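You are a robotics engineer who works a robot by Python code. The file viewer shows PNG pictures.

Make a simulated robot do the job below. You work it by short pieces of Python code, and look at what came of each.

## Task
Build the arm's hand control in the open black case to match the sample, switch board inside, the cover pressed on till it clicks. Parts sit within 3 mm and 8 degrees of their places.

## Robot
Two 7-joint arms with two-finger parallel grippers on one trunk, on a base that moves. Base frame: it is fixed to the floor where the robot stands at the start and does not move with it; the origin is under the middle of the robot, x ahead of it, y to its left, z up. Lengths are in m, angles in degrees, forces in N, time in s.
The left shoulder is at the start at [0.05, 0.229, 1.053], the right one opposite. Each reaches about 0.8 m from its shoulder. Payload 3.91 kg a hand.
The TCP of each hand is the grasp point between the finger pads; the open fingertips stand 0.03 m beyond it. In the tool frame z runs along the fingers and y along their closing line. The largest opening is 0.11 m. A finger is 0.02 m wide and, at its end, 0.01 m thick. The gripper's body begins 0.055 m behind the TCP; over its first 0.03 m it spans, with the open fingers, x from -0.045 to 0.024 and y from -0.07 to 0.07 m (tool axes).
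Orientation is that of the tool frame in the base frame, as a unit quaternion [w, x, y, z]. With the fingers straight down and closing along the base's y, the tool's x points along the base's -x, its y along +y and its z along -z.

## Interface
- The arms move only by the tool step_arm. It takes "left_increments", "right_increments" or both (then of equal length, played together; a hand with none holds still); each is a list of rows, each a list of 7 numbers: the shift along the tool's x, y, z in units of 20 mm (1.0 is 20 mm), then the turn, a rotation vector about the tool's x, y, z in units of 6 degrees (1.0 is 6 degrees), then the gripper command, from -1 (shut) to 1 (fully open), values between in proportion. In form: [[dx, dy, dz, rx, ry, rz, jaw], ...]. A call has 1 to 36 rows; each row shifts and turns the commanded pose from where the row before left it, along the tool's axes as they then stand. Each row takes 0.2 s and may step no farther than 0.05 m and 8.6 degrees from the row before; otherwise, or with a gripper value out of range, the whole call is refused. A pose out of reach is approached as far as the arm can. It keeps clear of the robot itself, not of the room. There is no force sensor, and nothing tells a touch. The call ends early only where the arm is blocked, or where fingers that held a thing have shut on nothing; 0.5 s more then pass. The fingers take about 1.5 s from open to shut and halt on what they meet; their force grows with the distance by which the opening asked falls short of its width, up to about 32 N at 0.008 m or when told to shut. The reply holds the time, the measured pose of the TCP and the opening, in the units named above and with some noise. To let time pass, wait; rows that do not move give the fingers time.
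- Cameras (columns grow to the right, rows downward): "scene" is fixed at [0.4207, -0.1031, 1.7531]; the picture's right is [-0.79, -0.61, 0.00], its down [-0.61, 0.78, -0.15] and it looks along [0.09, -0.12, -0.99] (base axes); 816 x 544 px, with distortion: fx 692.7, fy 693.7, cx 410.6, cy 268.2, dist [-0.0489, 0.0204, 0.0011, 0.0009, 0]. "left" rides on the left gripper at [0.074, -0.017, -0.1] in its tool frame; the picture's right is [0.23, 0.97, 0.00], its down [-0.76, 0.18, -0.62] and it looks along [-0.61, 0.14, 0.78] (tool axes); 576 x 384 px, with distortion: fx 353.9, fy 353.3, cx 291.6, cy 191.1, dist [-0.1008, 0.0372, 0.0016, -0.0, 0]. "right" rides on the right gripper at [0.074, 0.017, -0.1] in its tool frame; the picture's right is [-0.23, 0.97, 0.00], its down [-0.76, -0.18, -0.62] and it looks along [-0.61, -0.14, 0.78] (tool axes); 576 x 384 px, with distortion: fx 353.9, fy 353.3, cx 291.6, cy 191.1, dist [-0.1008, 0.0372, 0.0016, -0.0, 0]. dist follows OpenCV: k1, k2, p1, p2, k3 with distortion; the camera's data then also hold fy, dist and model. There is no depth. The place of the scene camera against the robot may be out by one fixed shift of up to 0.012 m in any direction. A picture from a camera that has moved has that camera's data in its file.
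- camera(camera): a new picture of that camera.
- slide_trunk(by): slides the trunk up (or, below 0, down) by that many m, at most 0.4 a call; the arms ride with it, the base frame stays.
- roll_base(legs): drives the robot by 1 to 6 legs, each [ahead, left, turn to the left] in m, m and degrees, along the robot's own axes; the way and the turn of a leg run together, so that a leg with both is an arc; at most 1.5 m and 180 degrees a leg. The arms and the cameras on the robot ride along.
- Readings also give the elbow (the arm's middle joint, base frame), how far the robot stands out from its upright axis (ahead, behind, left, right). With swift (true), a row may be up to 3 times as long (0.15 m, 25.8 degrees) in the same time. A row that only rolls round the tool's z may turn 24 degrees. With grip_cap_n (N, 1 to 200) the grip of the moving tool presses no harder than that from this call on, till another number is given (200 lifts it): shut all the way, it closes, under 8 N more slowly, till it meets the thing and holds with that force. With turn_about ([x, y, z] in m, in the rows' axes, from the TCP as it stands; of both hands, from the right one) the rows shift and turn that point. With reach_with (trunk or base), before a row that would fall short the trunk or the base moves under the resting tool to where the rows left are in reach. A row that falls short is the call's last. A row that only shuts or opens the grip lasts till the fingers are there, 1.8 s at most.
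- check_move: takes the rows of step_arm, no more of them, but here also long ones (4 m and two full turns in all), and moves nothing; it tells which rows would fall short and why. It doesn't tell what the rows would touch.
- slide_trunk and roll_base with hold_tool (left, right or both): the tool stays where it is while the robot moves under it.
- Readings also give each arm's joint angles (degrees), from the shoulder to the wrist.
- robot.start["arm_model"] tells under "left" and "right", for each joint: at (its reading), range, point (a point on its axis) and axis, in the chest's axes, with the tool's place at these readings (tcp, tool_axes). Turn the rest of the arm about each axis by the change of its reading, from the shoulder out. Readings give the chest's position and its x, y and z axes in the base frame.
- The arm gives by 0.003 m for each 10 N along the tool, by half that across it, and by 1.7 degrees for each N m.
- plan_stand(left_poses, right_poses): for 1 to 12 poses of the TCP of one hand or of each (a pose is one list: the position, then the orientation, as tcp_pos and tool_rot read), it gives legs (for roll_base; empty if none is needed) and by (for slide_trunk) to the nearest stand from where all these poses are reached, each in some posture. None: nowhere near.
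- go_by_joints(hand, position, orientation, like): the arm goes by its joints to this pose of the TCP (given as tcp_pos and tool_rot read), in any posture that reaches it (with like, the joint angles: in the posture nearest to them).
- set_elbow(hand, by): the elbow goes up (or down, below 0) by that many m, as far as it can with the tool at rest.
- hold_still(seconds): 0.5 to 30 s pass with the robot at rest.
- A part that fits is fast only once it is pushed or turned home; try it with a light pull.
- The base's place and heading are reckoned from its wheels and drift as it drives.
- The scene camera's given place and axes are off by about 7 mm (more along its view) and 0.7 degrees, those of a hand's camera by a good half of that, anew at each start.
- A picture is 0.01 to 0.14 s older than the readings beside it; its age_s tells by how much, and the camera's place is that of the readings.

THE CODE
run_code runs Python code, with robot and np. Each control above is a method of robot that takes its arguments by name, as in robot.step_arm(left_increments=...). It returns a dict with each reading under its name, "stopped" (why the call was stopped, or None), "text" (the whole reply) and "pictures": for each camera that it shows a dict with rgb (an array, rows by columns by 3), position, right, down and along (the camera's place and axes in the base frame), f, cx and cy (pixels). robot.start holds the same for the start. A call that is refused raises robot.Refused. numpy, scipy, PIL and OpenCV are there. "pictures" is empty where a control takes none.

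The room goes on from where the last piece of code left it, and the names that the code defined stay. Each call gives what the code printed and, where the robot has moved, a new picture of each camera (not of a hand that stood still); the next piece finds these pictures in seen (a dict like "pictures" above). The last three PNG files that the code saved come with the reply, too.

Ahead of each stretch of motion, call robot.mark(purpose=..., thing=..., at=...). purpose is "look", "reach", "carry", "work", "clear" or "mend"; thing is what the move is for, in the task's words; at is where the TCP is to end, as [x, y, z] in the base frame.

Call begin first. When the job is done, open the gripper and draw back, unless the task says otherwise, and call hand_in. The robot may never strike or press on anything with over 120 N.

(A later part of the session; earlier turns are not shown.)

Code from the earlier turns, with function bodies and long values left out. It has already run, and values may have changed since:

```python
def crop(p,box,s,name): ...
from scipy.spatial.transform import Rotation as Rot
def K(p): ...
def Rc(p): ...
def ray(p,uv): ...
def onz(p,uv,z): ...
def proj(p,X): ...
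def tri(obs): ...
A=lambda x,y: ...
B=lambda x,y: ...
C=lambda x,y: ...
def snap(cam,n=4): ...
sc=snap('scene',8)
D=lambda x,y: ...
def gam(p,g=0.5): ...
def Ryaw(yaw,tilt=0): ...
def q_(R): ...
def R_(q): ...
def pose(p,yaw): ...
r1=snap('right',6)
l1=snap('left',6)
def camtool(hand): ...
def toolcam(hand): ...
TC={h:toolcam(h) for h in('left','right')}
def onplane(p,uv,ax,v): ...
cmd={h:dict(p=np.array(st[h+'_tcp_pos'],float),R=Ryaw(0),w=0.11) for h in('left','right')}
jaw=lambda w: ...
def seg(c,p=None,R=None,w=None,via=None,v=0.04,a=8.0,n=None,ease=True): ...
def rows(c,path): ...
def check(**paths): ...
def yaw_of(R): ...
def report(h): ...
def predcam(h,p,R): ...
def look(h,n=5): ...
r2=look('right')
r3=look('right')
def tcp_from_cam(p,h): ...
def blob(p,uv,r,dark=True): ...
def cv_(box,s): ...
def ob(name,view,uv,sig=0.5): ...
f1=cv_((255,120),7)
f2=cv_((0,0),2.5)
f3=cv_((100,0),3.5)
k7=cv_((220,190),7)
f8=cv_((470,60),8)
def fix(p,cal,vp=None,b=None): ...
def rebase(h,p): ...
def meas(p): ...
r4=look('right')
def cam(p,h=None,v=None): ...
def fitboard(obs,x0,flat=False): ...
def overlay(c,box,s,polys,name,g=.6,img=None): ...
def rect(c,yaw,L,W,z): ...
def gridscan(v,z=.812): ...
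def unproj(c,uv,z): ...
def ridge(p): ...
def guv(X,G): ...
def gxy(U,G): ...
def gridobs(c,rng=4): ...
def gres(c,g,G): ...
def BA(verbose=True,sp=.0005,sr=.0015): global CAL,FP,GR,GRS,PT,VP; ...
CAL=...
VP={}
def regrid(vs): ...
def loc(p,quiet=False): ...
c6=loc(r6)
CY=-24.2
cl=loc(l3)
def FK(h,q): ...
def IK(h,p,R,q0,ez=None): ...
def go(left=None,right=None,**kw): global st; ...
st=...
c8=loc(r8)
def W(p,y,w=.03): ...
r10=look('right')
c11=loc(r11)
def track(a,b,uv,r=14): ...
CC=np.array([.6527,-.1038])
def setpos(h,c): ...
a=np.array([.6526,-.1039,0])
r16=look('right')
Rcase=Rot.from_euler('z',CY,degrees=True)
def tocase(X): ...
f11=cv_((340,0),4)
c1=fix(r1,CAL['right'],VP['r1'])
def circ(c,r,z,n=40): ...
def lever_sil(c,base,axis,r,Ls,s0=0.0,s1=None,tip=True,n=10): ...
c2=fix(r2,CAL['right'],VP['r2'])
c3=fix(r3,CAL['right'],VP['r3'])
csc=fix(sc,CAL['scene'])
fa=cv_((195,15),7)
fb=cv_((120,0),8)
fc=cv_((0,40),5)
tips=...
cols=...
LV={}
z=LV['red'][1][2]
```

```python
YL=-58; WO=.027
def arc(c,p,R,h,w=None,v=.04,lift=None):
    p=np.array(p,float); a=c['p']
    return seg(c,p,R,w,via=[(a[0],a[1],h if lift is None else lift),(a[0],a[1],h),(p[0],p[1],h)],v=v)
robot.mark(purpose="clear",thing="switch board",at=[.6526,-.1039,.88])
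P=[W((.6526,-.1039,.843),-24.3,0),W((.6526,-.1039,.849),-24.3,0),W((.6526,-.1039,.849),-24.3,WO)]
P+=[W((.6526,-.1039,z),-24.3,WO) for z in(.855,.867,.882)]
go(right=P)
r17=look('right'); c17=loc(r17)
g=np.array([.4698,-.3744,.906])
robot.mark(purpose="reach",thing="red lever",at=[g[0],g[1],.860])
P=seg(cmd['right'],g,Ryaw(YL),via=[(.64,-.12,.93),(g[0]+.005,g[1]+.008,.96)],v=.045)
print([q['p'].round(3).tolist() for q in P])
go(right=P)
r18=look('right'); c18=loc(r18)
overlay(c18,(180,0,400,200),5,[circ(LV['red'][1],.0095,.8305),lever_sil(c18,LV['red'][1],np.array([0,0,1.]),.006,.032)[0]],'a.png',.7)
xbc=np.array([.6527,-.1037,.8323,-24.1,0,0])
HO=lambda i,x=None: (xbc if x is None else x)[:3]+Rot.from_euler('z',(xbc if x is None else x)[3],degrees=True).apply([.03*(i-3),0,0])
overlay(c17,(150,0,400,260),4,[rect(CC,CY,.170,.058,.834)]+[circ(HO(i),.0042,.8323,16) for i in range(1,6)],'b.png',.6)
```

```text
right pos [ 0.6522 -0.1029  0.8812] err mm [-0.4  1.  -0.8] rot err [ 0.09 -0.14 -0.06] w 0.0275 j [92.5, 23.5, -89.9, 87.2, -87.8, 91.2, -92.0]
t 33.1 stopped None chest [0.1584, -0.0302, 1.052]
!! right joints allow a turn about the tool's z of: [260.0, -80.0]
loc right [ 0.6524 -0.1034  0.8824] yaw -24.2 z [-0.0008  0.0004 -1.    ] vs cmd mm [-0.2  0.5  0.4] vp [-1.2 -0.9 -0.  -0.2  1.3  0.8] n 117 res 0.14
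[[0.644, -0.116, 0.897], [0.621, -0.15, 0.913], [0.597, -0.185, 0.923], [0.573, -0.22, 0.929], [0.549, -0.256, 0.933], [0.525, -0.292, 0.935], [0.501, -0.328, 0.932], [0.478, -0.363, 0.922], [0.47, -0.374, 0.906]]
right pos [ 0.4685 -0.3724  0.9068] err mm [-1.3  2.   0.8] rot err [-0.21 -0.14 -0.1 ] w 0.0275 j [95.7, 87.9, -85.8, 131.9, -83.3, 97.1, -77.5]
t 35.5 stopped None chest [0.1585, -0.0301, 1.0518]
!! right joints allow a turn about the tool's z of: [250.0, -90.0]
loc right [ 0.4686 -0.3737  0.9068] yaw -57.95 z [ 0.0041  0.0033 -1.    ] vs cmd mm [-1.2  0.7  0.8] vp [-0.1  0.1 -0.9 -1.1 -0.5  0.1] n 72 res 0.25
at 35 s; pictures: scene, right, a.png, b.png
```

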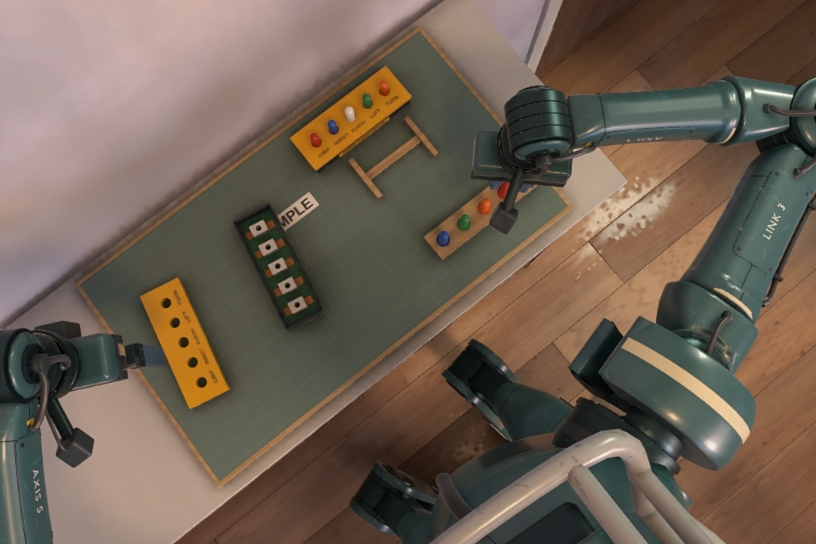

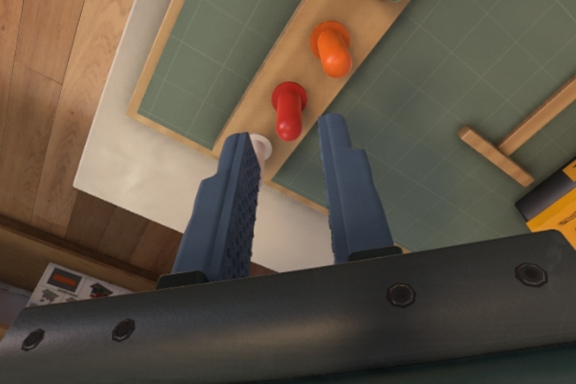

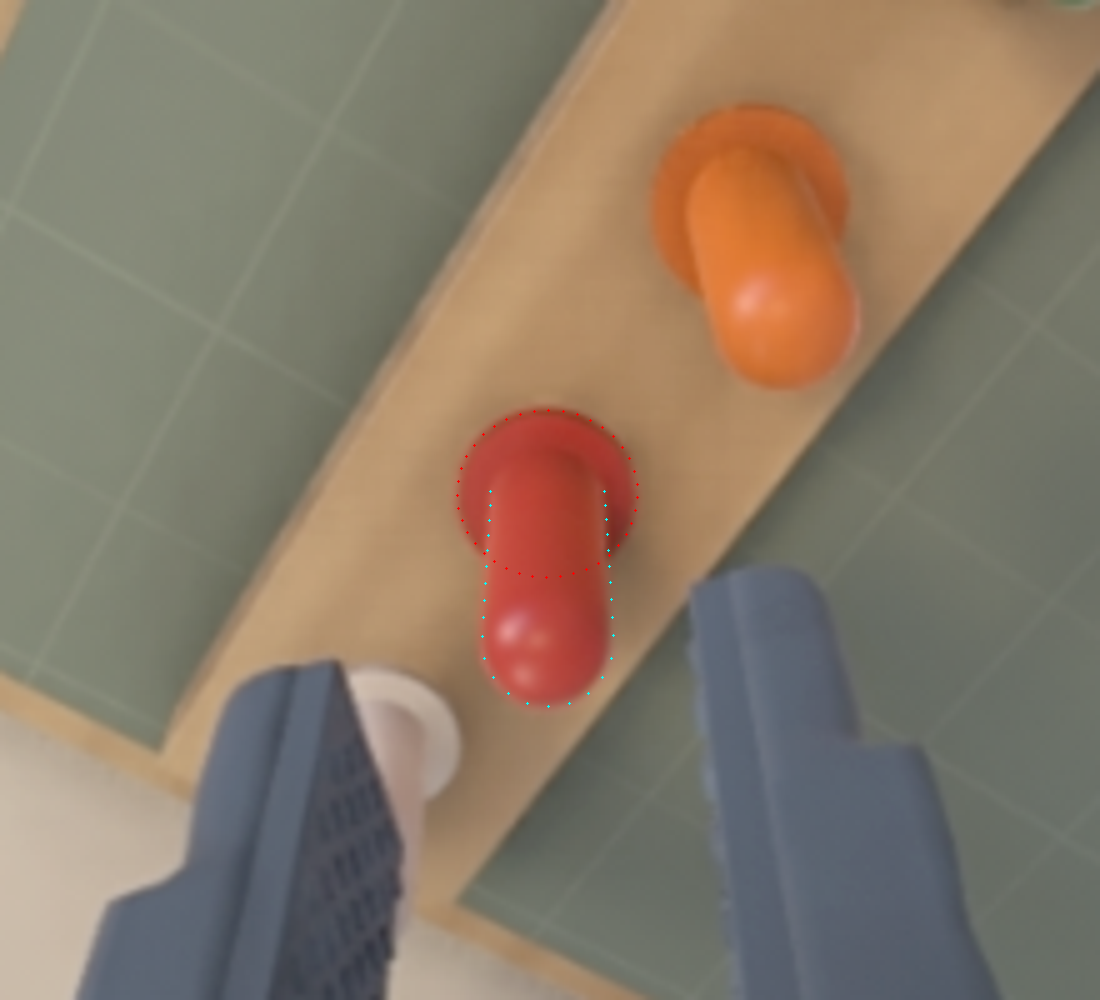

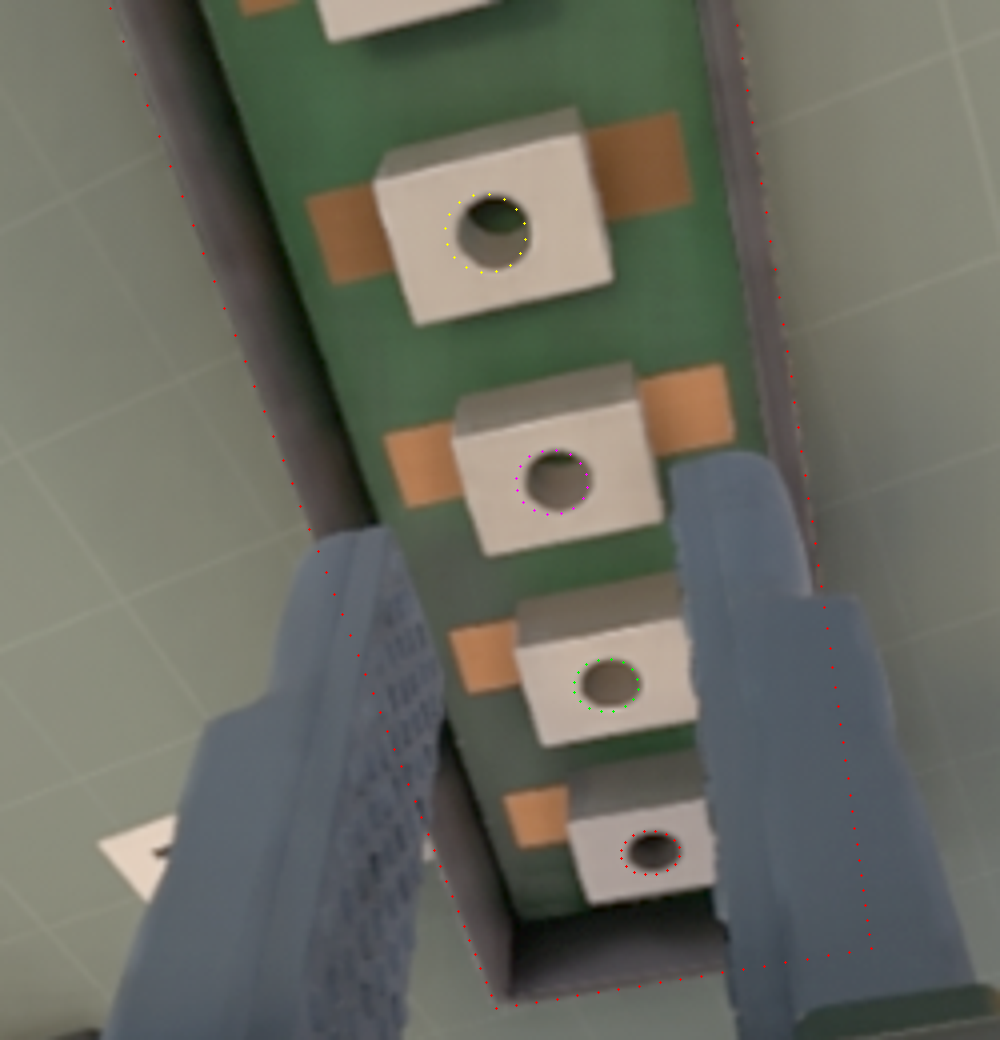

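```python
f17=cv_((150,0),4)
xbc=fitboard([(c17,(30*(i-3),0,0),f17(*u)) for i,u in [(2,(494,232)),(3,(559,481)),(4,(611,683)),(5,(654,851))]]+[(c17,m,f17(*u)) for m,u in [((-38,-11,0),(373,184)),((-38,11,0),(584,133)),((-22,11,0),(614,280)),((-22,-11,0),(417,327)),((8,11,0),(665,518)),((8,-11,0),(487,557))]],xbc,True)
setpos('right',c18)
g=np.array([.4698,-.3745,.8605])
go(right=seg(cmd['right'],g,via=[(g[0],g[1],.89)],v=.016))
r19=look('right'); c19=loc(r19)
print('lever in tool',c19['R'].inv().apply(LV['red'][1]-c19['tcp'])*1000)
overlay(c19,(200,60,380,270),5,[circ(LV['red'][1],.0095,.8305),lever_sil(c19,LV['red'][1],np.array([0,0,1.]),.006,.032)[0]],'a.png',.7)
```

```text
fit [  0.6534  -0.1031   0.8314 -24.3852   0.       0.    ] rms 0.29629890441820106
right pos [ 0.4703 -0.3751  0.8593] err mm [ 0.5 -0.6 -1.2] rot err [-0.21 -0.14 -0.1 ] w 0.0275 j [89.3, 88.4, -89.9, 132.0, -90.5, 89.4, -78.4]
t 36.6 stopped None chest [0.1584, -0.0302, 1.0518]
!! right joints allow a turn about the tool's z of: [250.0, -90.0]
loc right [ 0.4711 -0.3753  0.8593] yaw -58.01 z [ 0.0015  0.0013 -1.    ] vs cmd mm [ 1.3 -0.8 -1.2] vp [-0.1 -0.1 -0.6  0.  -1.2 -0.7] n 52 res 0.35
lever in tool [ 1.3334 -0.6599 28.9882]
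at 37 s; pictures: scene, right, a.png
```

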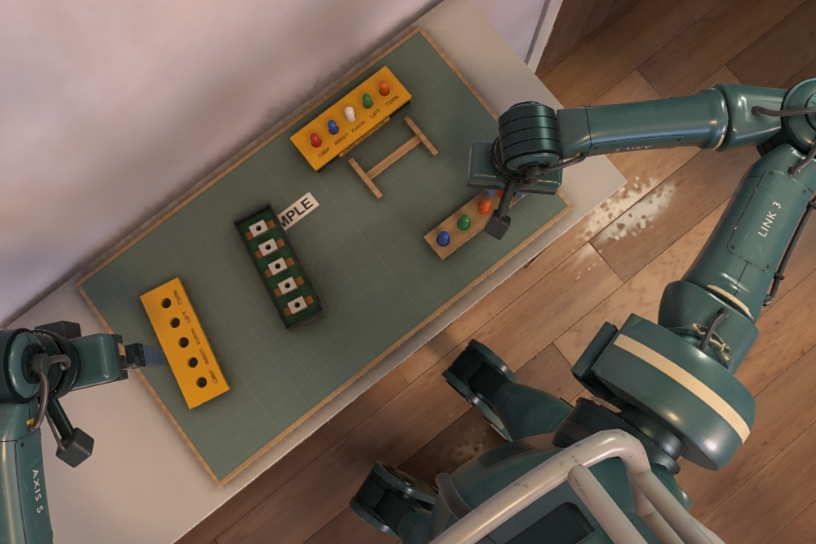

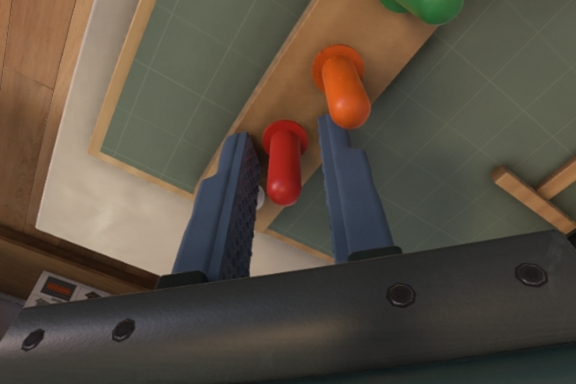

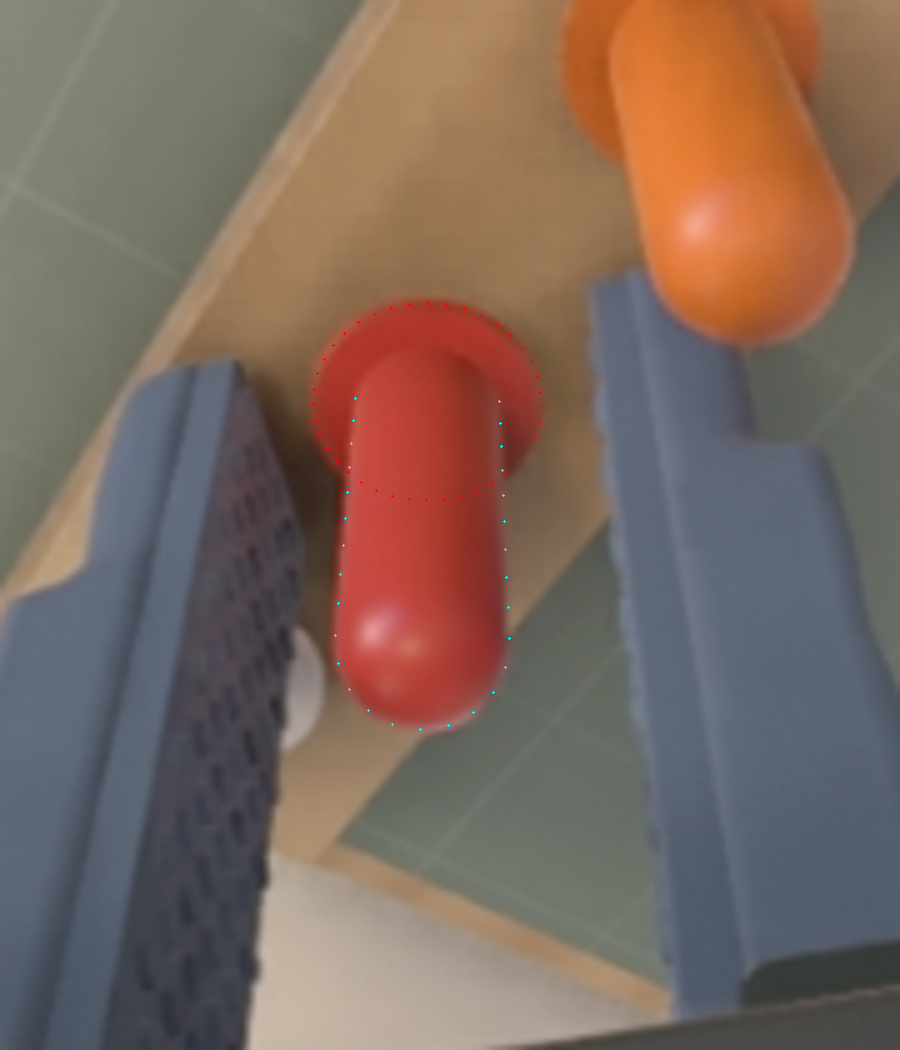

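```python
g2=g+[-.001,.0004,.001]
go(right=[W(g2,YL,0.018),W(g2,YL,0)])
r20=look('right'); c20=loc(r20)
print('lever in tool',c20['R'].inv().apply(LV['red'][1]-c20['tcp'])*1000)
robot.mark(purpose="carry",thing="red lever",at=[*map(float,HO(5)[:2]),.864])
go(right=[W(g2+[0,0,z],YL,0) for z in(.003,.008,.016,.026)])
r21=look('right'); c21=loc(r21)
print('lever shift px',track(r20,r21,(286,130),10),track(r20,r21,(286,198),10))
tc=fix(TC['right'],CAL['right'])
def inhand(p,b,name):
    b=np.array(b)/1000
    overlay(tc,(230,90,350,230),7,[circ(b,.0095,b[2]),lever_sil(tc,b,np.array([0,0,-1.]),.006,.032)[0]],name,.6,p['rgb'])
b=c20['R'].inv().apply(LV['red'][1]-c20['tcp'])*1000; b[1]=0
inhand(r21,b,'a.png')
```

```text
right pos [ 0.4694 -0.375   0.8619] err mm [ 0.6 -0.9  0.4] rot err [-0.21 -0.14 -0.1 ] w 0.0108 j [89.4, 88.4, -89.8, 132.2, -90.4, 89.6, -78.2]
t 37.3 stopped None chest [0.1584, -0.0302, 1.0518]
!! right joints allow a turn about the tool's z of: [250.0, -90.0]
loc right [ 0.4703 -0.3744  0.8603] yaw -57.96 z [ 0.0031  0.0012 -1.    ] vs cmd mm [ 1.5 -0.3 -1.2] vp [-0.2 -0.   0.4  0.8  0.5 -1.2] n 58 res 0.32
lever in tool [ 0.2147 -0.4827 30.035 ]
right pos [ 0.4694 -0.3744  0.8872] err mm [ 0.6 -0.3 -0.3] rot err [-0.21 -0.14 -0.1 ] w 0.0107 j [91.9, 88.0, -86.4, 131.9, -86.4, 93.9, -77.9]
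t 38.5 stopped None chest [0.1585, -0.0301, 1.0518]
!! right joints allow a turn about the tool's z of: [250.0, -90.0]
loc right [ 0.4708 -0.3741  0.8868] yaw -57.95 z [ 0.004   0.0015 -1.    ] vs cmd mm [ 2.   0.  -0.7] vp [ 0.5 -0.2 -0.5  0.2  0.1  0.7] n 65 res 0.31
lever shift px [-0.39  1.99  0.89] [ 0.17 -0.25  0.93]
at 39 s; pictures: scene, right, a.png
```

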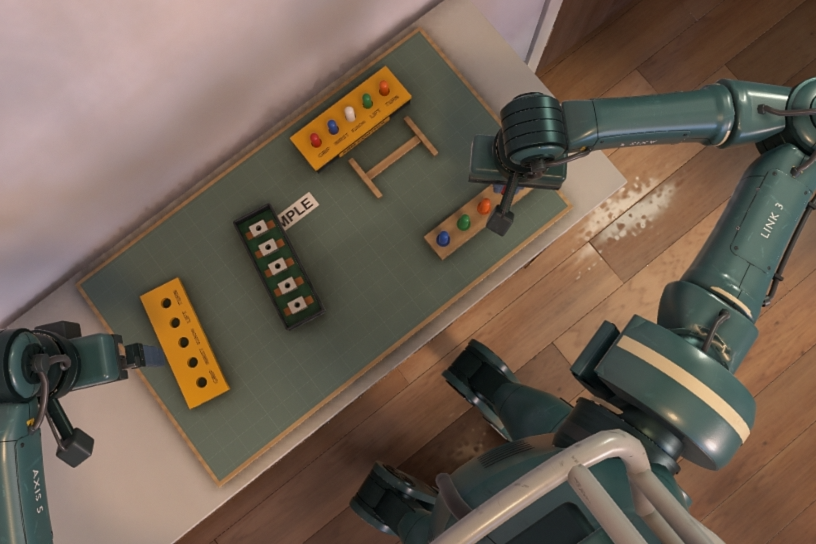

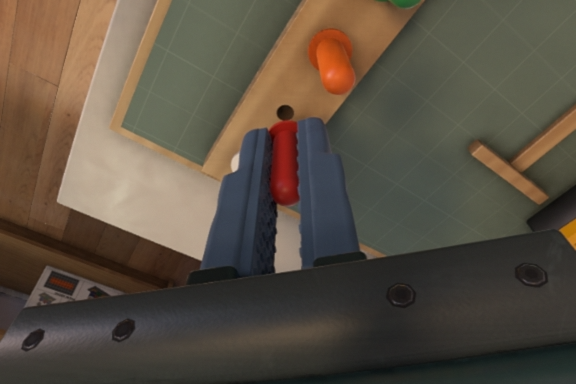

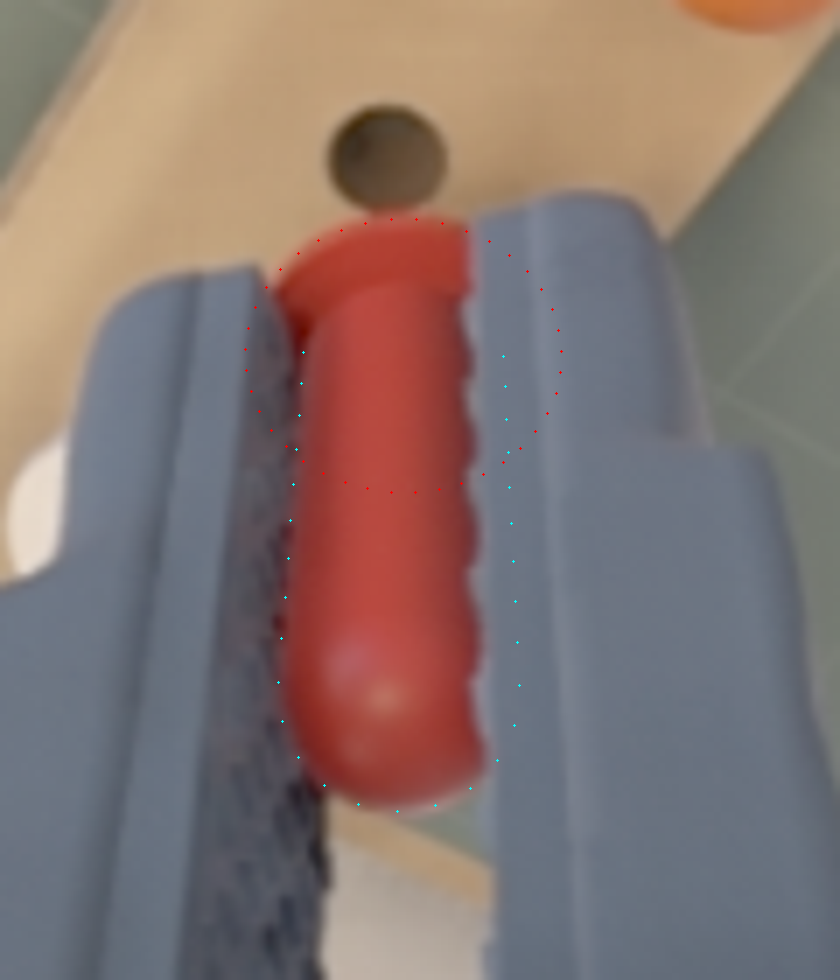

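```python
def carry(p,h=.955,v=.045):
    a=cmd['right']['p']; p=np.array(p,float)
    P=[W((a[0],a[1],.905),YL,0)] if a[2]<.9 else []
    c=P[-1] if P else cmd['right']
    return P+seg(c,p,Ryaw(YL),0,via=[(a[0],a[1],h),(p[0],p[1],h-.005)],v=v)
bt=np.array([.2,0,30.0])/1000
def tcp_for(hole,bt,z): 
    d=Ryaw(YL).apply(bt); return np.array([hole[0]-d[0],hole[1]-d[1],z])
cmd['right']['p']=cmd['right']['p']+[.0013,-.0003,-.0008]
P=carry(tcp_for(HO(5),bt,.889)); print([q['p'].round(3).tolist() for q in P])
go(right=P)
r22=look('right'); c22=loc(r22)
def pin(c,bt): return c['tcp']+c['R'].apply(bt+[0,0,.012])
print('pin',pin(c22,bt),'hole',HO(5)); print('lever shift px',track(r21,r22,(286,196),9))
def holeview(c,name,box=(200,0,400,220),s=5):
    overlay(c,box,s,[np.concatenate([circ(HO(i),.004,xbc[2],16) for i in range(1,6)])]+[rect(HO(i),xbc[3],.016,.022,xbc[2]) for i in range(1,6)],name,.7)
holeview(c22,'a.png')
```

```text
[[0.47, -0.374, 0.905], [0.479, -0.365, 0.92], [0.506, -0.337, 0.932], [0.534, -0.308, 0.937], [0.562, -0.279, 0.939], [0.591, -0.249, 0.939], [0.619, -0.22, 0.936], [0.648, -0.191, 0.931], [0.675, -0.162, 0.923], [0.701, -0.135, 0.906], [0.708, -0.128, 0.889]]
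right pos [ 0.7085 -0.1277  0.8884] err mm [ 0.4  0.3 -0.6] rot err [-0.21 -0.14 -0.1 ] w 0.0107 j [93.1, 21.0, -90.1, 72.5, -87.6, 91.6, -70.4]
t 41.2 stopped None chest [0.1584, -0.0301, 1.0524]
!! right joints allow a turn about the tool's z of: [240.0, -100.0]
loc right [ 0.7086 -0.1275  0.8892] yaw -57.94 z [ 0.001   0.0029 -1.    ] vs cmd mm [0.5 0.5 0.2] vp [-0.7  1.4  0.6  0.3  0.8  0.5] n 104 res 0.18
pin [ 0.7085 -0.1273  0.8472] hole [ 0.708  -0.1279  0.8314]
lever shift px [ 0.75 -0.83  0.91]
at 41 s; pictures: scene, right, a.png
```

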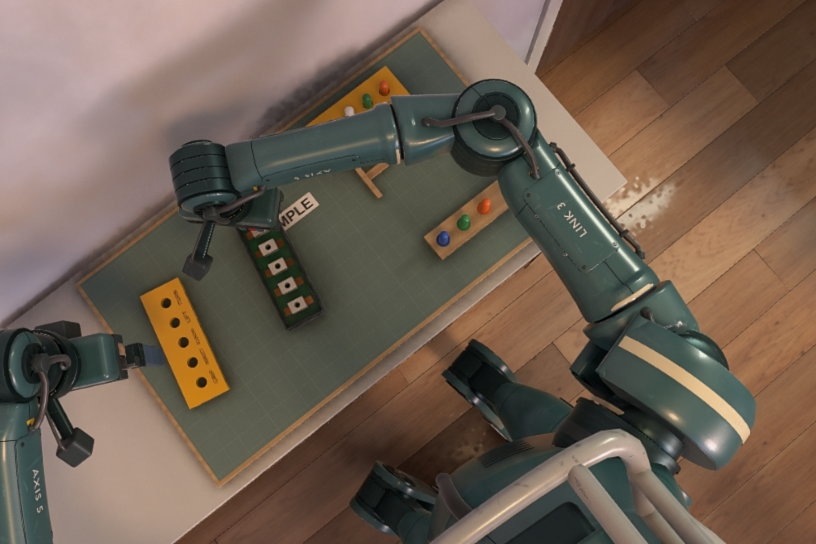

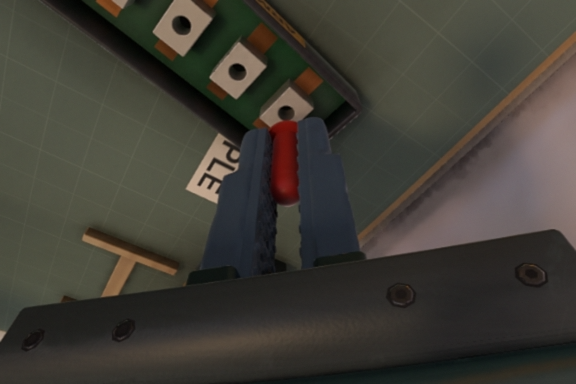

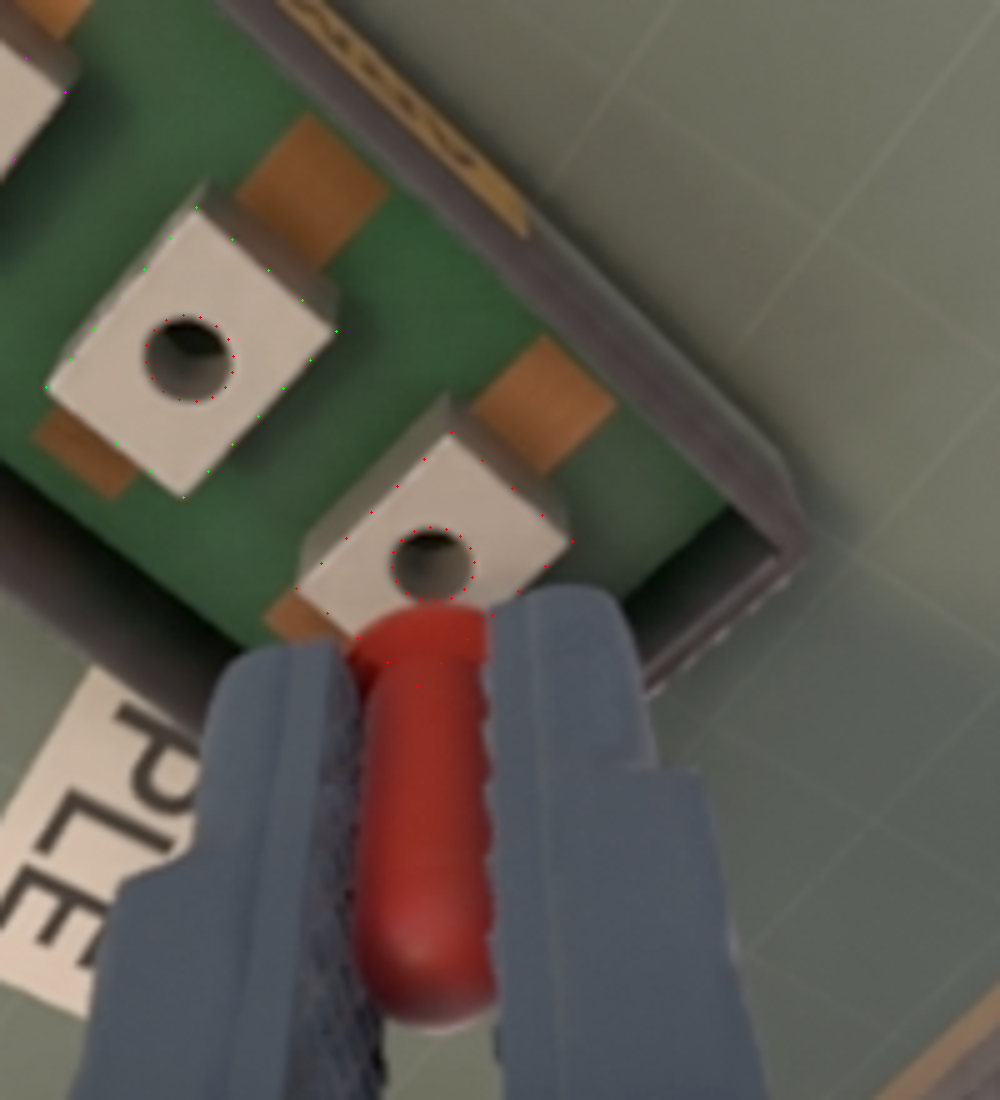

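```python
def aim(c,hole,bt,zs,gain=1.0):
    e=(hole-pin(c,bt))[:2]*gain; p=cmd['right']['p'].copy(); dz=p[2]-c['tcp'][2]
    print('trim mm',(e*1000).round(2))
    cmd['right']['p']=p-[0,0,dz]
    return [W((p[0]+e[0],p[1]+e[1],z),YL,0) for z in zs]
go(right=aim(c22,HO(5),bt,(.885,.880,.877)))
r23=look('right'); c23=loc(r23); print('pin',pin(c23,bt),'hole',HO(5))
holeview(c23,'a.png')
```

```text
trim mm [-0.51 -0.61]
right pos [ 0.7079 -0.1292  0.877 ] err mm [ 0.3 -0.6  0. ] rot err [-0.21 -0.14 -0.1 ] w 0.0107 j [92.0, 21.3, -90.6, 73.1, -88.4, 90.5, -70.2]
t 42.2 stopped None chest [0.1584, -0.0301, 1.0524]
!! right joints allow a turn about the tool's z of: [240.0, -100.0]
loc right [ 0.7078 -0.1287  0.8768] yaw -57.95 z [ 0.0016  0.0017 -1.    ] vs cmd mm [ 0.2 -0.1 -0.2] vp [-0.3  0.2  0.   1.   0.9 -0. ] n 98 res 0.16
pin [ 0.7078 -0.1285  0.8348] hole [ 0.708  -0.1279  0.8314]
at 42 s; pictures: scene, right, a.png
```

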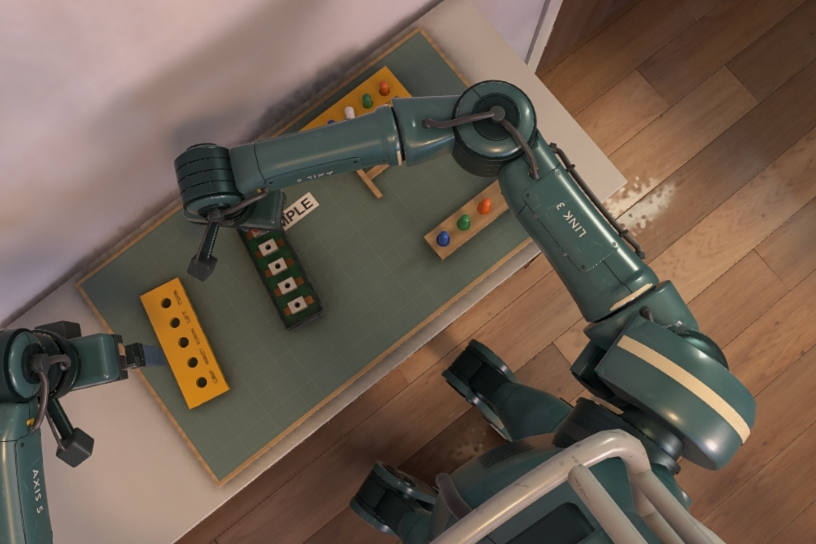

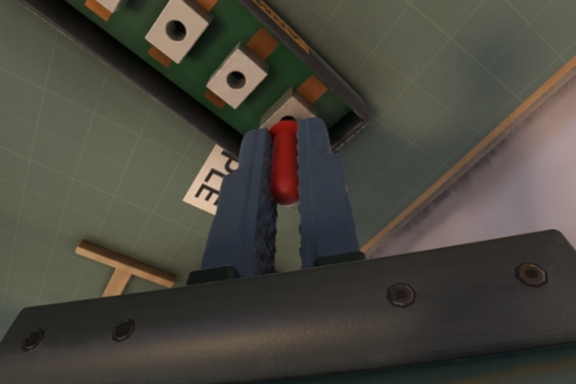

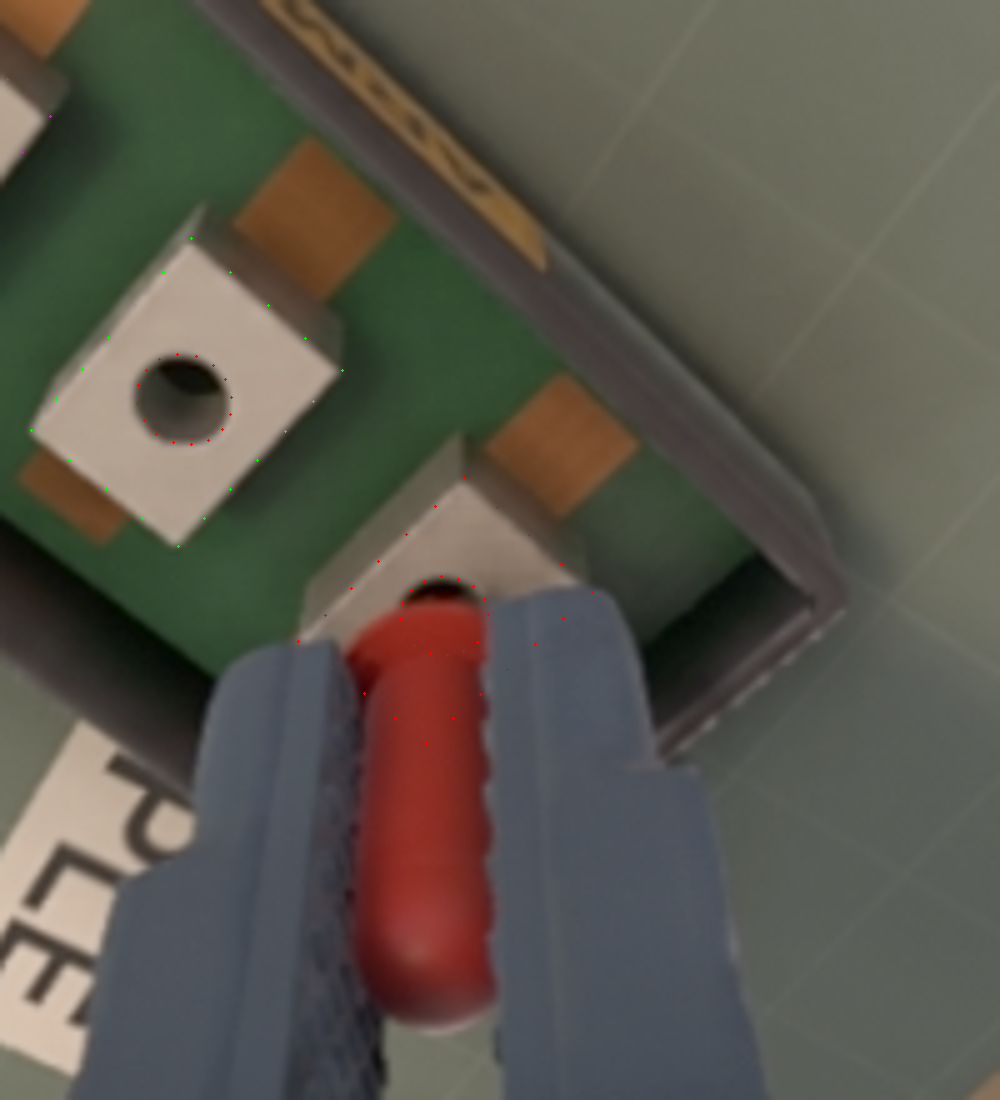

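```python
go(right=aim(c23,HO(5),bt,(.875,.872,.869,.867),.6))
r24=look('right'); c24=loc(r24); print('pin',pin(c24,bt),'shift',track(r23,r24,(286,196),9))
if c24['tcp'][2]<.8682:
    p=cmd['right']['p']; robot.mark(purpose="work",thing="red lever",at=[float(p[0]),float(p[1]),.863])
    go(right=[W((p[0],p[1],z),YL,0) for z in(.864,.861,.858,.856)])
    r25=look('right'); c25=loc(r25); print('pin',pin(c25,bt),'shift',track(r23,r25,(286,196),9))
    holeview(c25,'a.png')
else: holeview(c24,'a.png')
```

```text
trim mm [0.16 0.36]
right pos [ 0.7082 -0.1271  0.8675] err mm [0.4 1.2 0.5] rot err [-0.21 -0.14 -0.1 ] w 0.0107 j [91.1, 21.3, -91.1, 73.1, -89.0, 89.5, -70.2]
t 43.2 stopped None chest [0.1584, -0.0301, 1.0523]
!! right joints allow a turn about the tool's z of: [240.0, -100.0]
loc right [ 0.7079 -0.1283  0.8663] yaw -57.95 z [ 0.0008  0.0021 -1.    ] vs cmd mm [ 0.1 -0.1 -0.7] vp [-0.8  0.4 -0.1 -0.6  2.  -0.4] n 90 res 0.19
pin [ 0.7078 -0.1281  0.8243] shift [0.12 0.02 0.99]
right pos [ 0.7073 -0.128   0.8629] err mm [-0.5  0.3  6.9] rot err [-0.42 -0.29 -0.1 ] w 0.0107 j [90.6, 21.3, -91.2, 73.0, -89.4, 89.1, -70.2]
t 44.3 stopped None chest [0.1591, -0.0305, 1.0527]
!! right joints allow a turn about the tool's z of: [240.0, -100.0]
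loc right [ 0.7078 -0.1283  0.8632] yaw -57.99 z [ 0.0045  0.0021 -1.    ] vs cmd mm [ 0.1 -0.1  7.2] vp [ 0.3  0.1  0.   0.3  0.7 -0.5] n 85 res 0.19
pin [ 0.7079 -0.1281  0.8212] shift [ 0.55 -0.24  0.96]
at 44 s; pictures: scene, right, a.png
```

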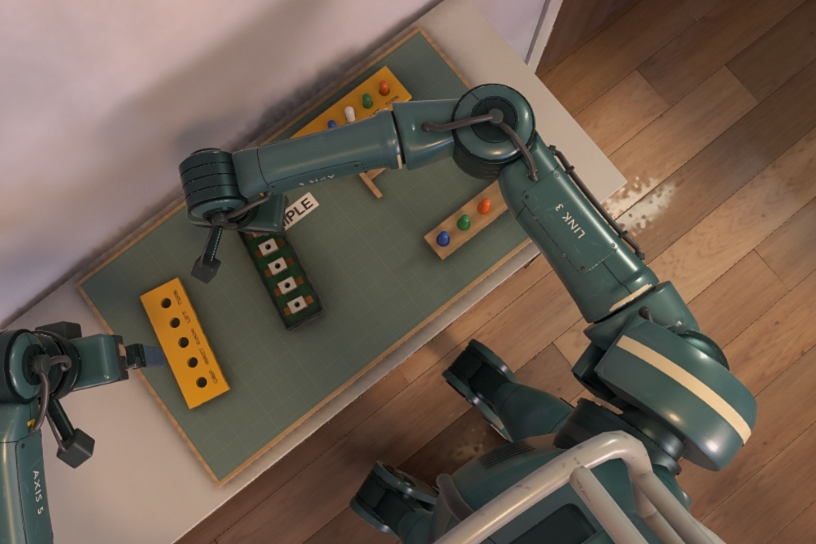

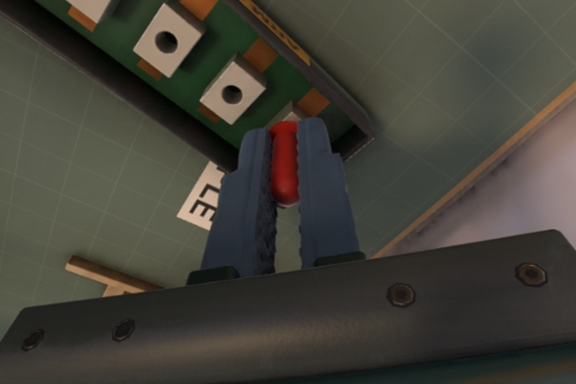

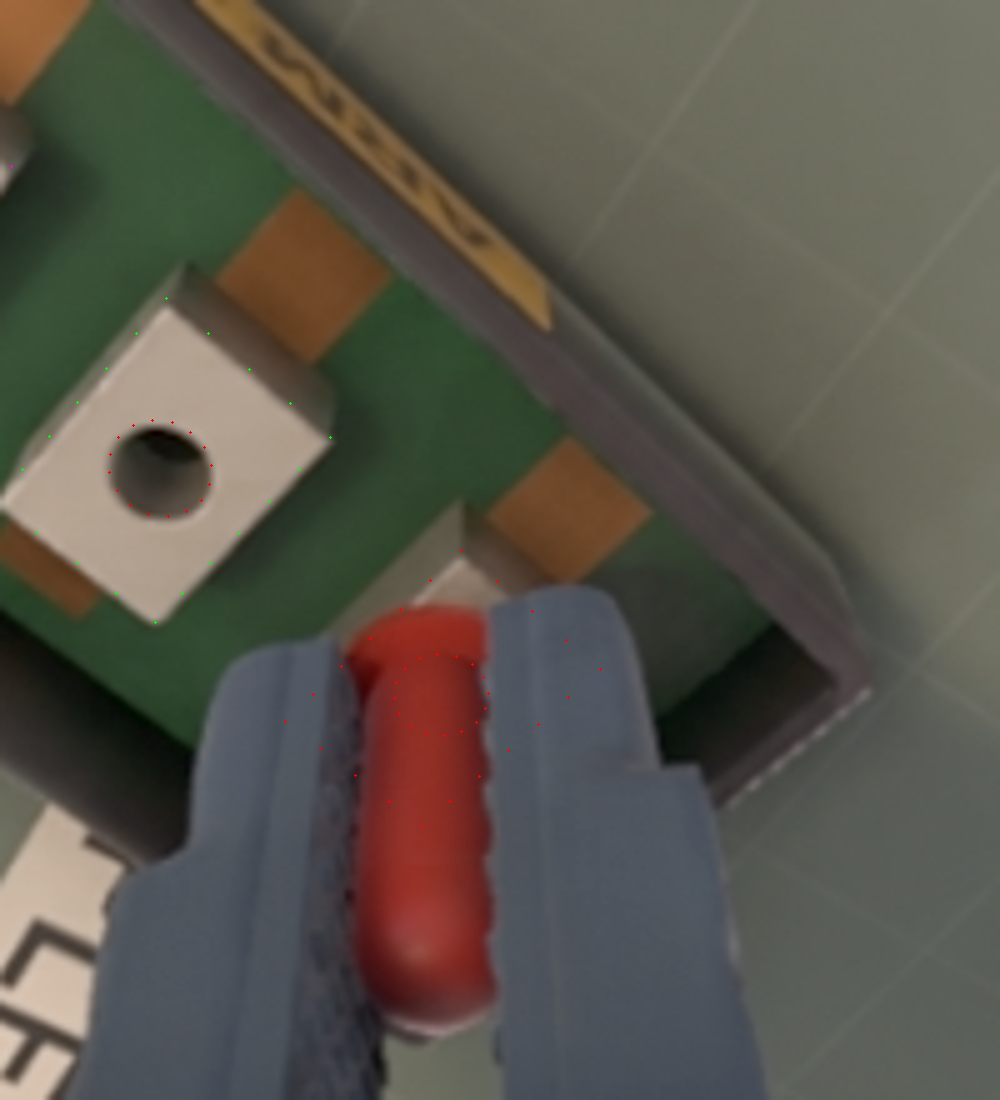

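```python
p=cmd['right']['p']
go(right=[W((p[0],p[1],z),YL,0) for z in(.860,.864,.866)])
r26=look('right'); c26=loc(r26)
print('lever',track(r25,r26,(286,196),9),'copper5',track(r25,r26,(313,100),10),'hole4',track(r25,r26,(232,94),12),'hole3',track(r25,r26,(166,41),12),'plate',track(r25,r26,(295,45),10),'label',track(r25,r26,(196,208),9))
```

```text
right pos [ 0.7068 -0.1281  0.8659] err mm [-1.   0.2 -0.1] rot err [-0.21 -0.14 -0.1 ] w 0.0107 j [90.9, 21.3, -91.0, 73.1, -89.1, 89.5, -70.2]
t 45.2 stopped None chest [0.1589, -0.0295, 1.0531]
!! right joints allow a turn about the tool's z of: [240.0, -100.0]
loc right [ 0.7079 -0.1283  0.8653] yaw -57.97 z [ 0.0012  0.0021 -1.    ] vs cmd mm [ 0.1  0.  -0.7] vp [-0.7  0.3  0.4  0.5  0.9  0.3] n 88 res 0.15
lever [-0.16  0.06  0.98] copper5 [ 0.04 -1.55  0.98] hole4 [ 0.96 -2.01  1.  ] hole3 [ 1.93 -1.57  1.  ] plate [ 0.11 -1.33  0.99] label [ 0.85 -2.49  0.99]
at 45 s; pictures: scene
```

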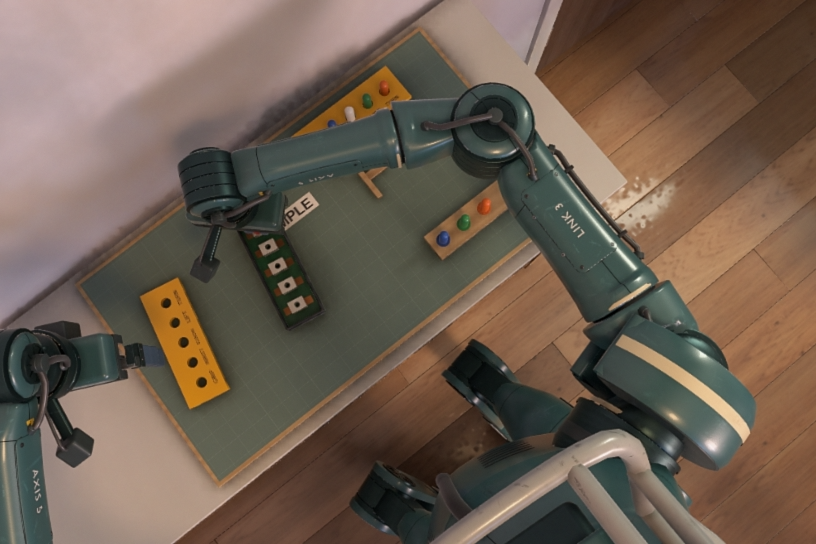

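```python
def release_and_reach(name,nxt):
    p=cmd['right']['p']
    robot.mark(purpose="clear",thing=name+" lever",at=[float(p[0]),float(p[1]),.91])
    P=[W((p[0],p[1],.863),YL,0),W((p[0],p[1],.863),YL,.025)]+[W((p[0],p[1],z),YL,.025) for z in(.872,.888,.908)]
    if nxt is None: go(right=P); return
    go(right=P[:2])
    g=np.r_[LV[nxt][1][:2]+[-.0001,.0004],.861]
    robot.mark(purpose="reach",thing=nxt+" lever",at=[*map(float,g)])
    P=P[2:]
    P+=seg(P[-1],(g[0],g[1],.903),via=[(p[0],p[1],.935),(g[0],g[1],.95)],v=.042,ease=False)
    P+=[W((g[0],g[1],z),YL,.025) for z in(.888,.875,.866,.861)]
    print([q['p'].round(3).tolist() for q in P])
    return P
p=cmd['right']['p']
go(right=[W((p[0],p[1],z),YL,0) for z in(.862,.858,.855)])
P=release_and_reach('red','blue')
```

```text
right pos [ 0.7083 -0.1279  0.8628] err mm [0.5 0.4 7.8] rot err [-0.42 -0.29 -0.1 ] w 0.0107 j [90.6, 21.3, -91.1, 73.0, -89.4, 89.1, -70.2]
t 46.0 stopped None chest [0.1583, -0.0289, 1.0535]
!! right joints allow a turn about the tool's z of: [240.0, -100.0]
right pos [ 0.7079 -0.1279  0.8614] err mm [ 0.1  0.4 -1.6] rot err [ 0.14 -0.21 -0.1 ] w 0.0249 j [90.7, 20.9, -91.2, 72.6, -89.2, 89.5, -70.3]
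t 46.7 stopped None chest [0.159, -0.0292, 1.0531]
!! right joints allow a turn about the tool's z of: [240.0, -100.0]
[[0.708, -0.128, 0.872], [0.708, -0.128, 0.888], [0.708, -0.128, 0.908], [0.68, -0.147, 0.924], [0.648, -0.168, 0.93], [0.616, -0.189, 0.933], [0.584, -0.211, 0.933], [0.552, -0.232, 0.931], [0.52, -0.253, 0.925], [0.496, -0.269, 0.903], [0.496, -0.269, 0.888], [0.496, -0.269, 0.875], [0.496, -0.269, 0.866], [0.496, -0.269, 0.861]]
at 47 s; pictures: scene, right
```

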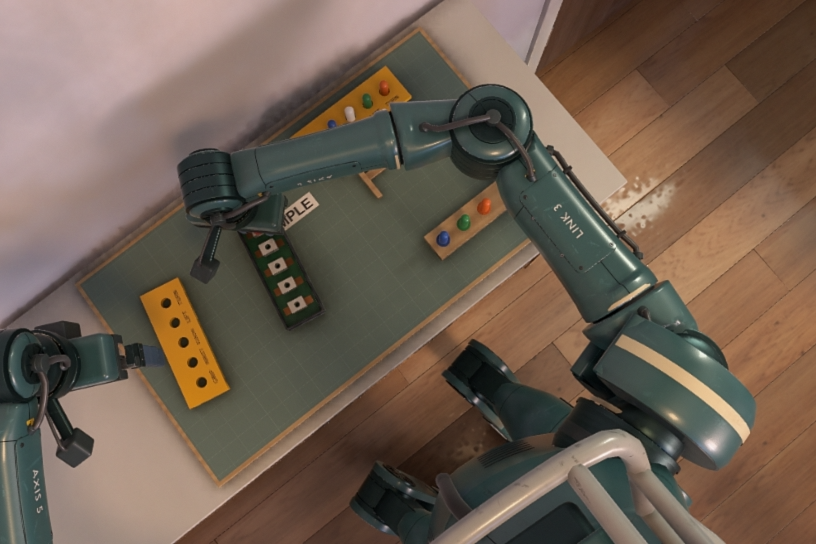

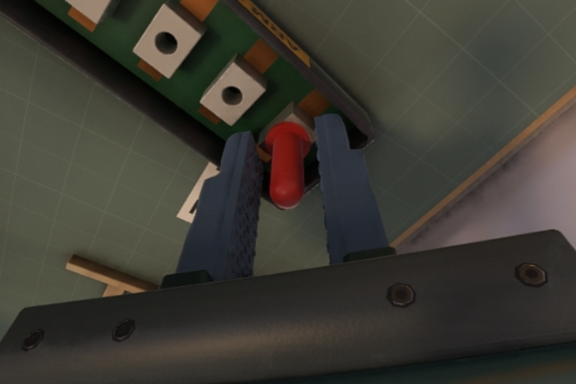

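```python
def reach_path(nxt):
    p=cmd['right']['p']; g=np.r_[LV[nxt][1][:2]+[-.0001,.0004],.861]
    P=[W((p[0],p[1],z),YL,.025) for z in(.872,.889,.91)]
    P+=seg(P[-1],(g[0],g[1],.915),via=[(p[0],p[1],.945),(g[0],g[1],.95)],v=.042)
    P+=[W((g[0],g[1],z),YL,.025) for z in(.902,.888,.875,.866,.861)]
    return P
def leverview(c,k,name):
    b=LV[k][1]; overlay(c,(200,60,380,270),4,[circ(b,.0095,.8305),lever_sil(c,np.r_[b[:2],.8305],np.array([0,0,1.]),.006,.032)[0]],name,.7)
    print(k,'in tool',(c['R'].inv().apply(np.r_[b[:2],.8303]-c['tcp'])*1000).round(2))
go(right=reach_path('blue'))
ra=look('right'); ca=loc(ra); leverview(ca,'blue','a.png')
```

```text
right pos [ 0.4951 -0.2698  0.8602] err mm [-0.9 -0.4 -0.8] rot err [-0.1   0.06 -0.1 ] w 0.0249 j [89.1, 66.4, -89.6, 131.7, -90.5, 89.8, -56.6]
t 50.2 stopped None chest [0.159, -0.0292, 1.0534]
!! right joints allow a turn about the tool's z of: [220.0, -110.0]
loc right [ 0.4963 -0.2697  0.8601] yaw -57.93 z [-0.0015  0.0038 -1.    ] vs cmd mm [ 0.3 -0.3 -0.9] vp [-1.4 -0.1 -0.2  1.8  1.   0.3] n 81 res 0.24
blue in tool [-0.13 -0.23 29.79]
at 50 s; pictures: scene, right, a.png
```

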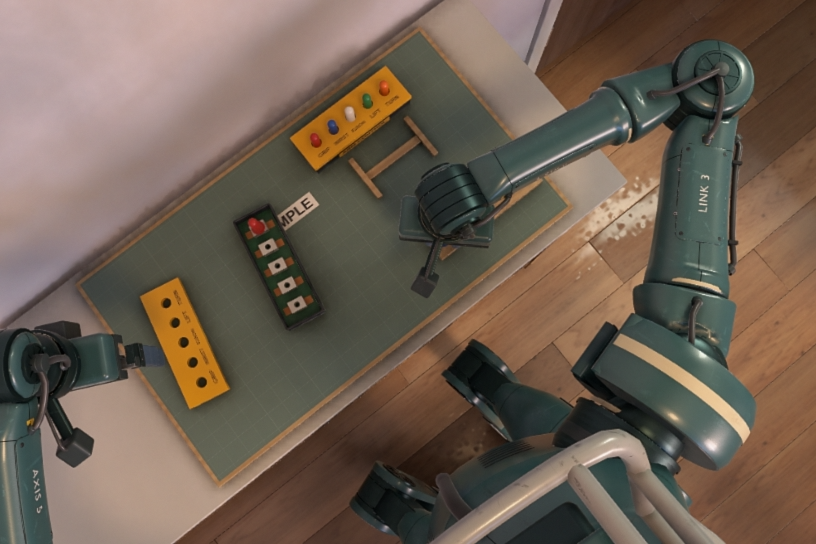

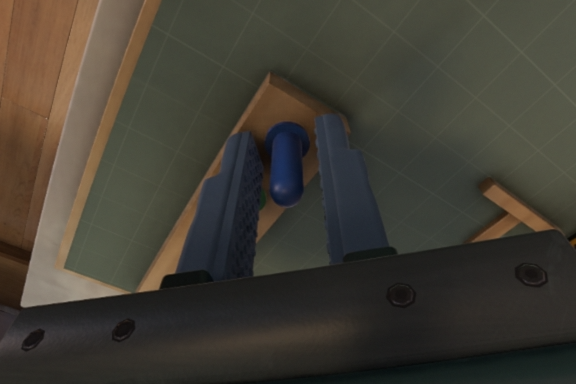

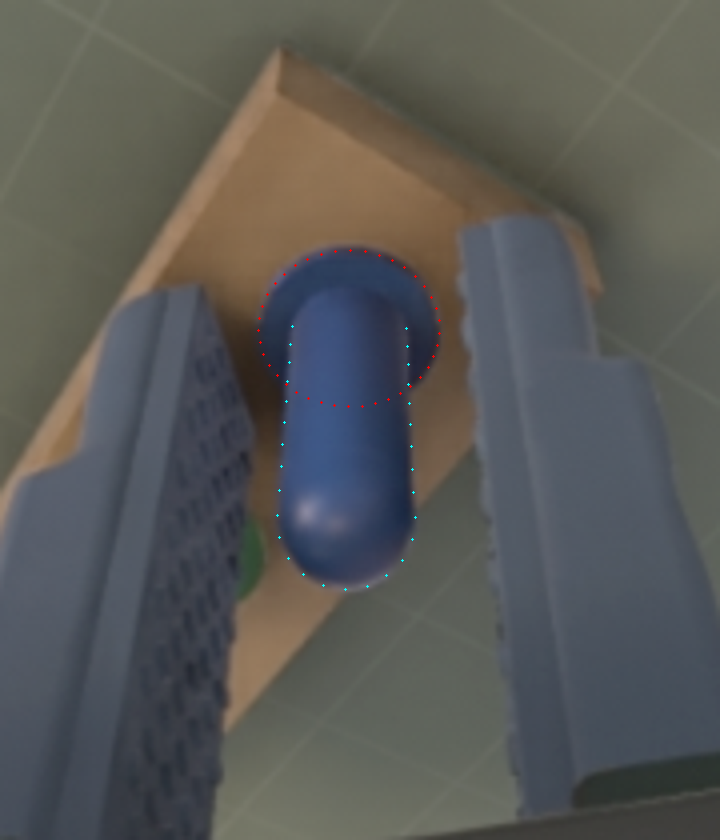

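```python
xbc[:2]+=[0,-.0003]
def pick_carry(k,i,ca):
    global bt,rb,rc,cc
    p=cmd['right']['p']; go(right=[W(p,YL,0)])
    rb=look('right'); cb=loc(rb,True)
    bt=cb['R'].inv().apply(np.r_[LV[k][1][:2],.8303]-cb['tcp']); bt[1]=0; print('bt',bt*1000)
    assert .009<st['right_gripper_width']<.0125
    t=tcp_for(HO(i),bt,.879)
    robot.mark(purpose="carry",thing=k+" lever",at=[float(t[0]),float(t[1]),.863])
    P=[W(p+[0,0,z],YL,0) for z in(.004,.012,.026,.046)]
    P+=seg(P[-1],(t[0],t[1],.9),via=[(p[0],p[1],.955),(t[0],t[1],.95)],v=.042)
    P+=[W((t[0],t[1],z),YL,0) for z in(.889,.882,.879)]
    go(right=P)
    rc=look('right'); cc=loc(rc); print('pin',pin(cc,bt),'hole',HO(i),'shift',track(rb,rc,(286,196),9))
    holeview(cc,'a.png'); inhand(rc,bt*1000,'b.png')
pick_carry('blue',4,ca)
```

```text
right pos [ 0.495  -0.2698  0.8604] err mm [-1.  -0.4 -0.6] rot err [-0.1   0.06 -0.1 ] w 0.011 j [89.1, 66.4, -89.6, 131.7, -90.5, 89.8, -56.7]
t 51.0 stopped None chest [0.1589, -0.0291, 1.0534]
!! right joints allow a turn about the tool's z of: [220.0, -110.0]
bt [-0.1219  0.     29.9731]
right pos [ 0.6807 -0.115   0.8787] err mm [ 0.1  0.7 -0.3] rot err [-0.1   0.06 -0.1 ] w 0.011 j [92.3, 22.6, -90.4, 80.3, -88.0, 90.7, -64.3]
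t 54.3 stopped None chest [0.1589, -0.0292, 1.0531]
!! right joints allow a turn about the tool's z of: [230.0, -100.0]
loc right [ 0.6808 -0.1153  0.8787] yaw -57.96 z [-0.0014  0.0038 -1.    ] vs cmd mm [ 0.1  0.3 -0.3] vp [-0.7  0.   1.4  0.1  0.9 -1.1] n 116 res 0.17
pin [ 0.6808 -0.1153  0.8367] hole [ 0.6807 -0.1158  0.8314] shift [-0.16 -1.08  0.96]
at 54 s; pictures: scene, right, a.png, b.png
```

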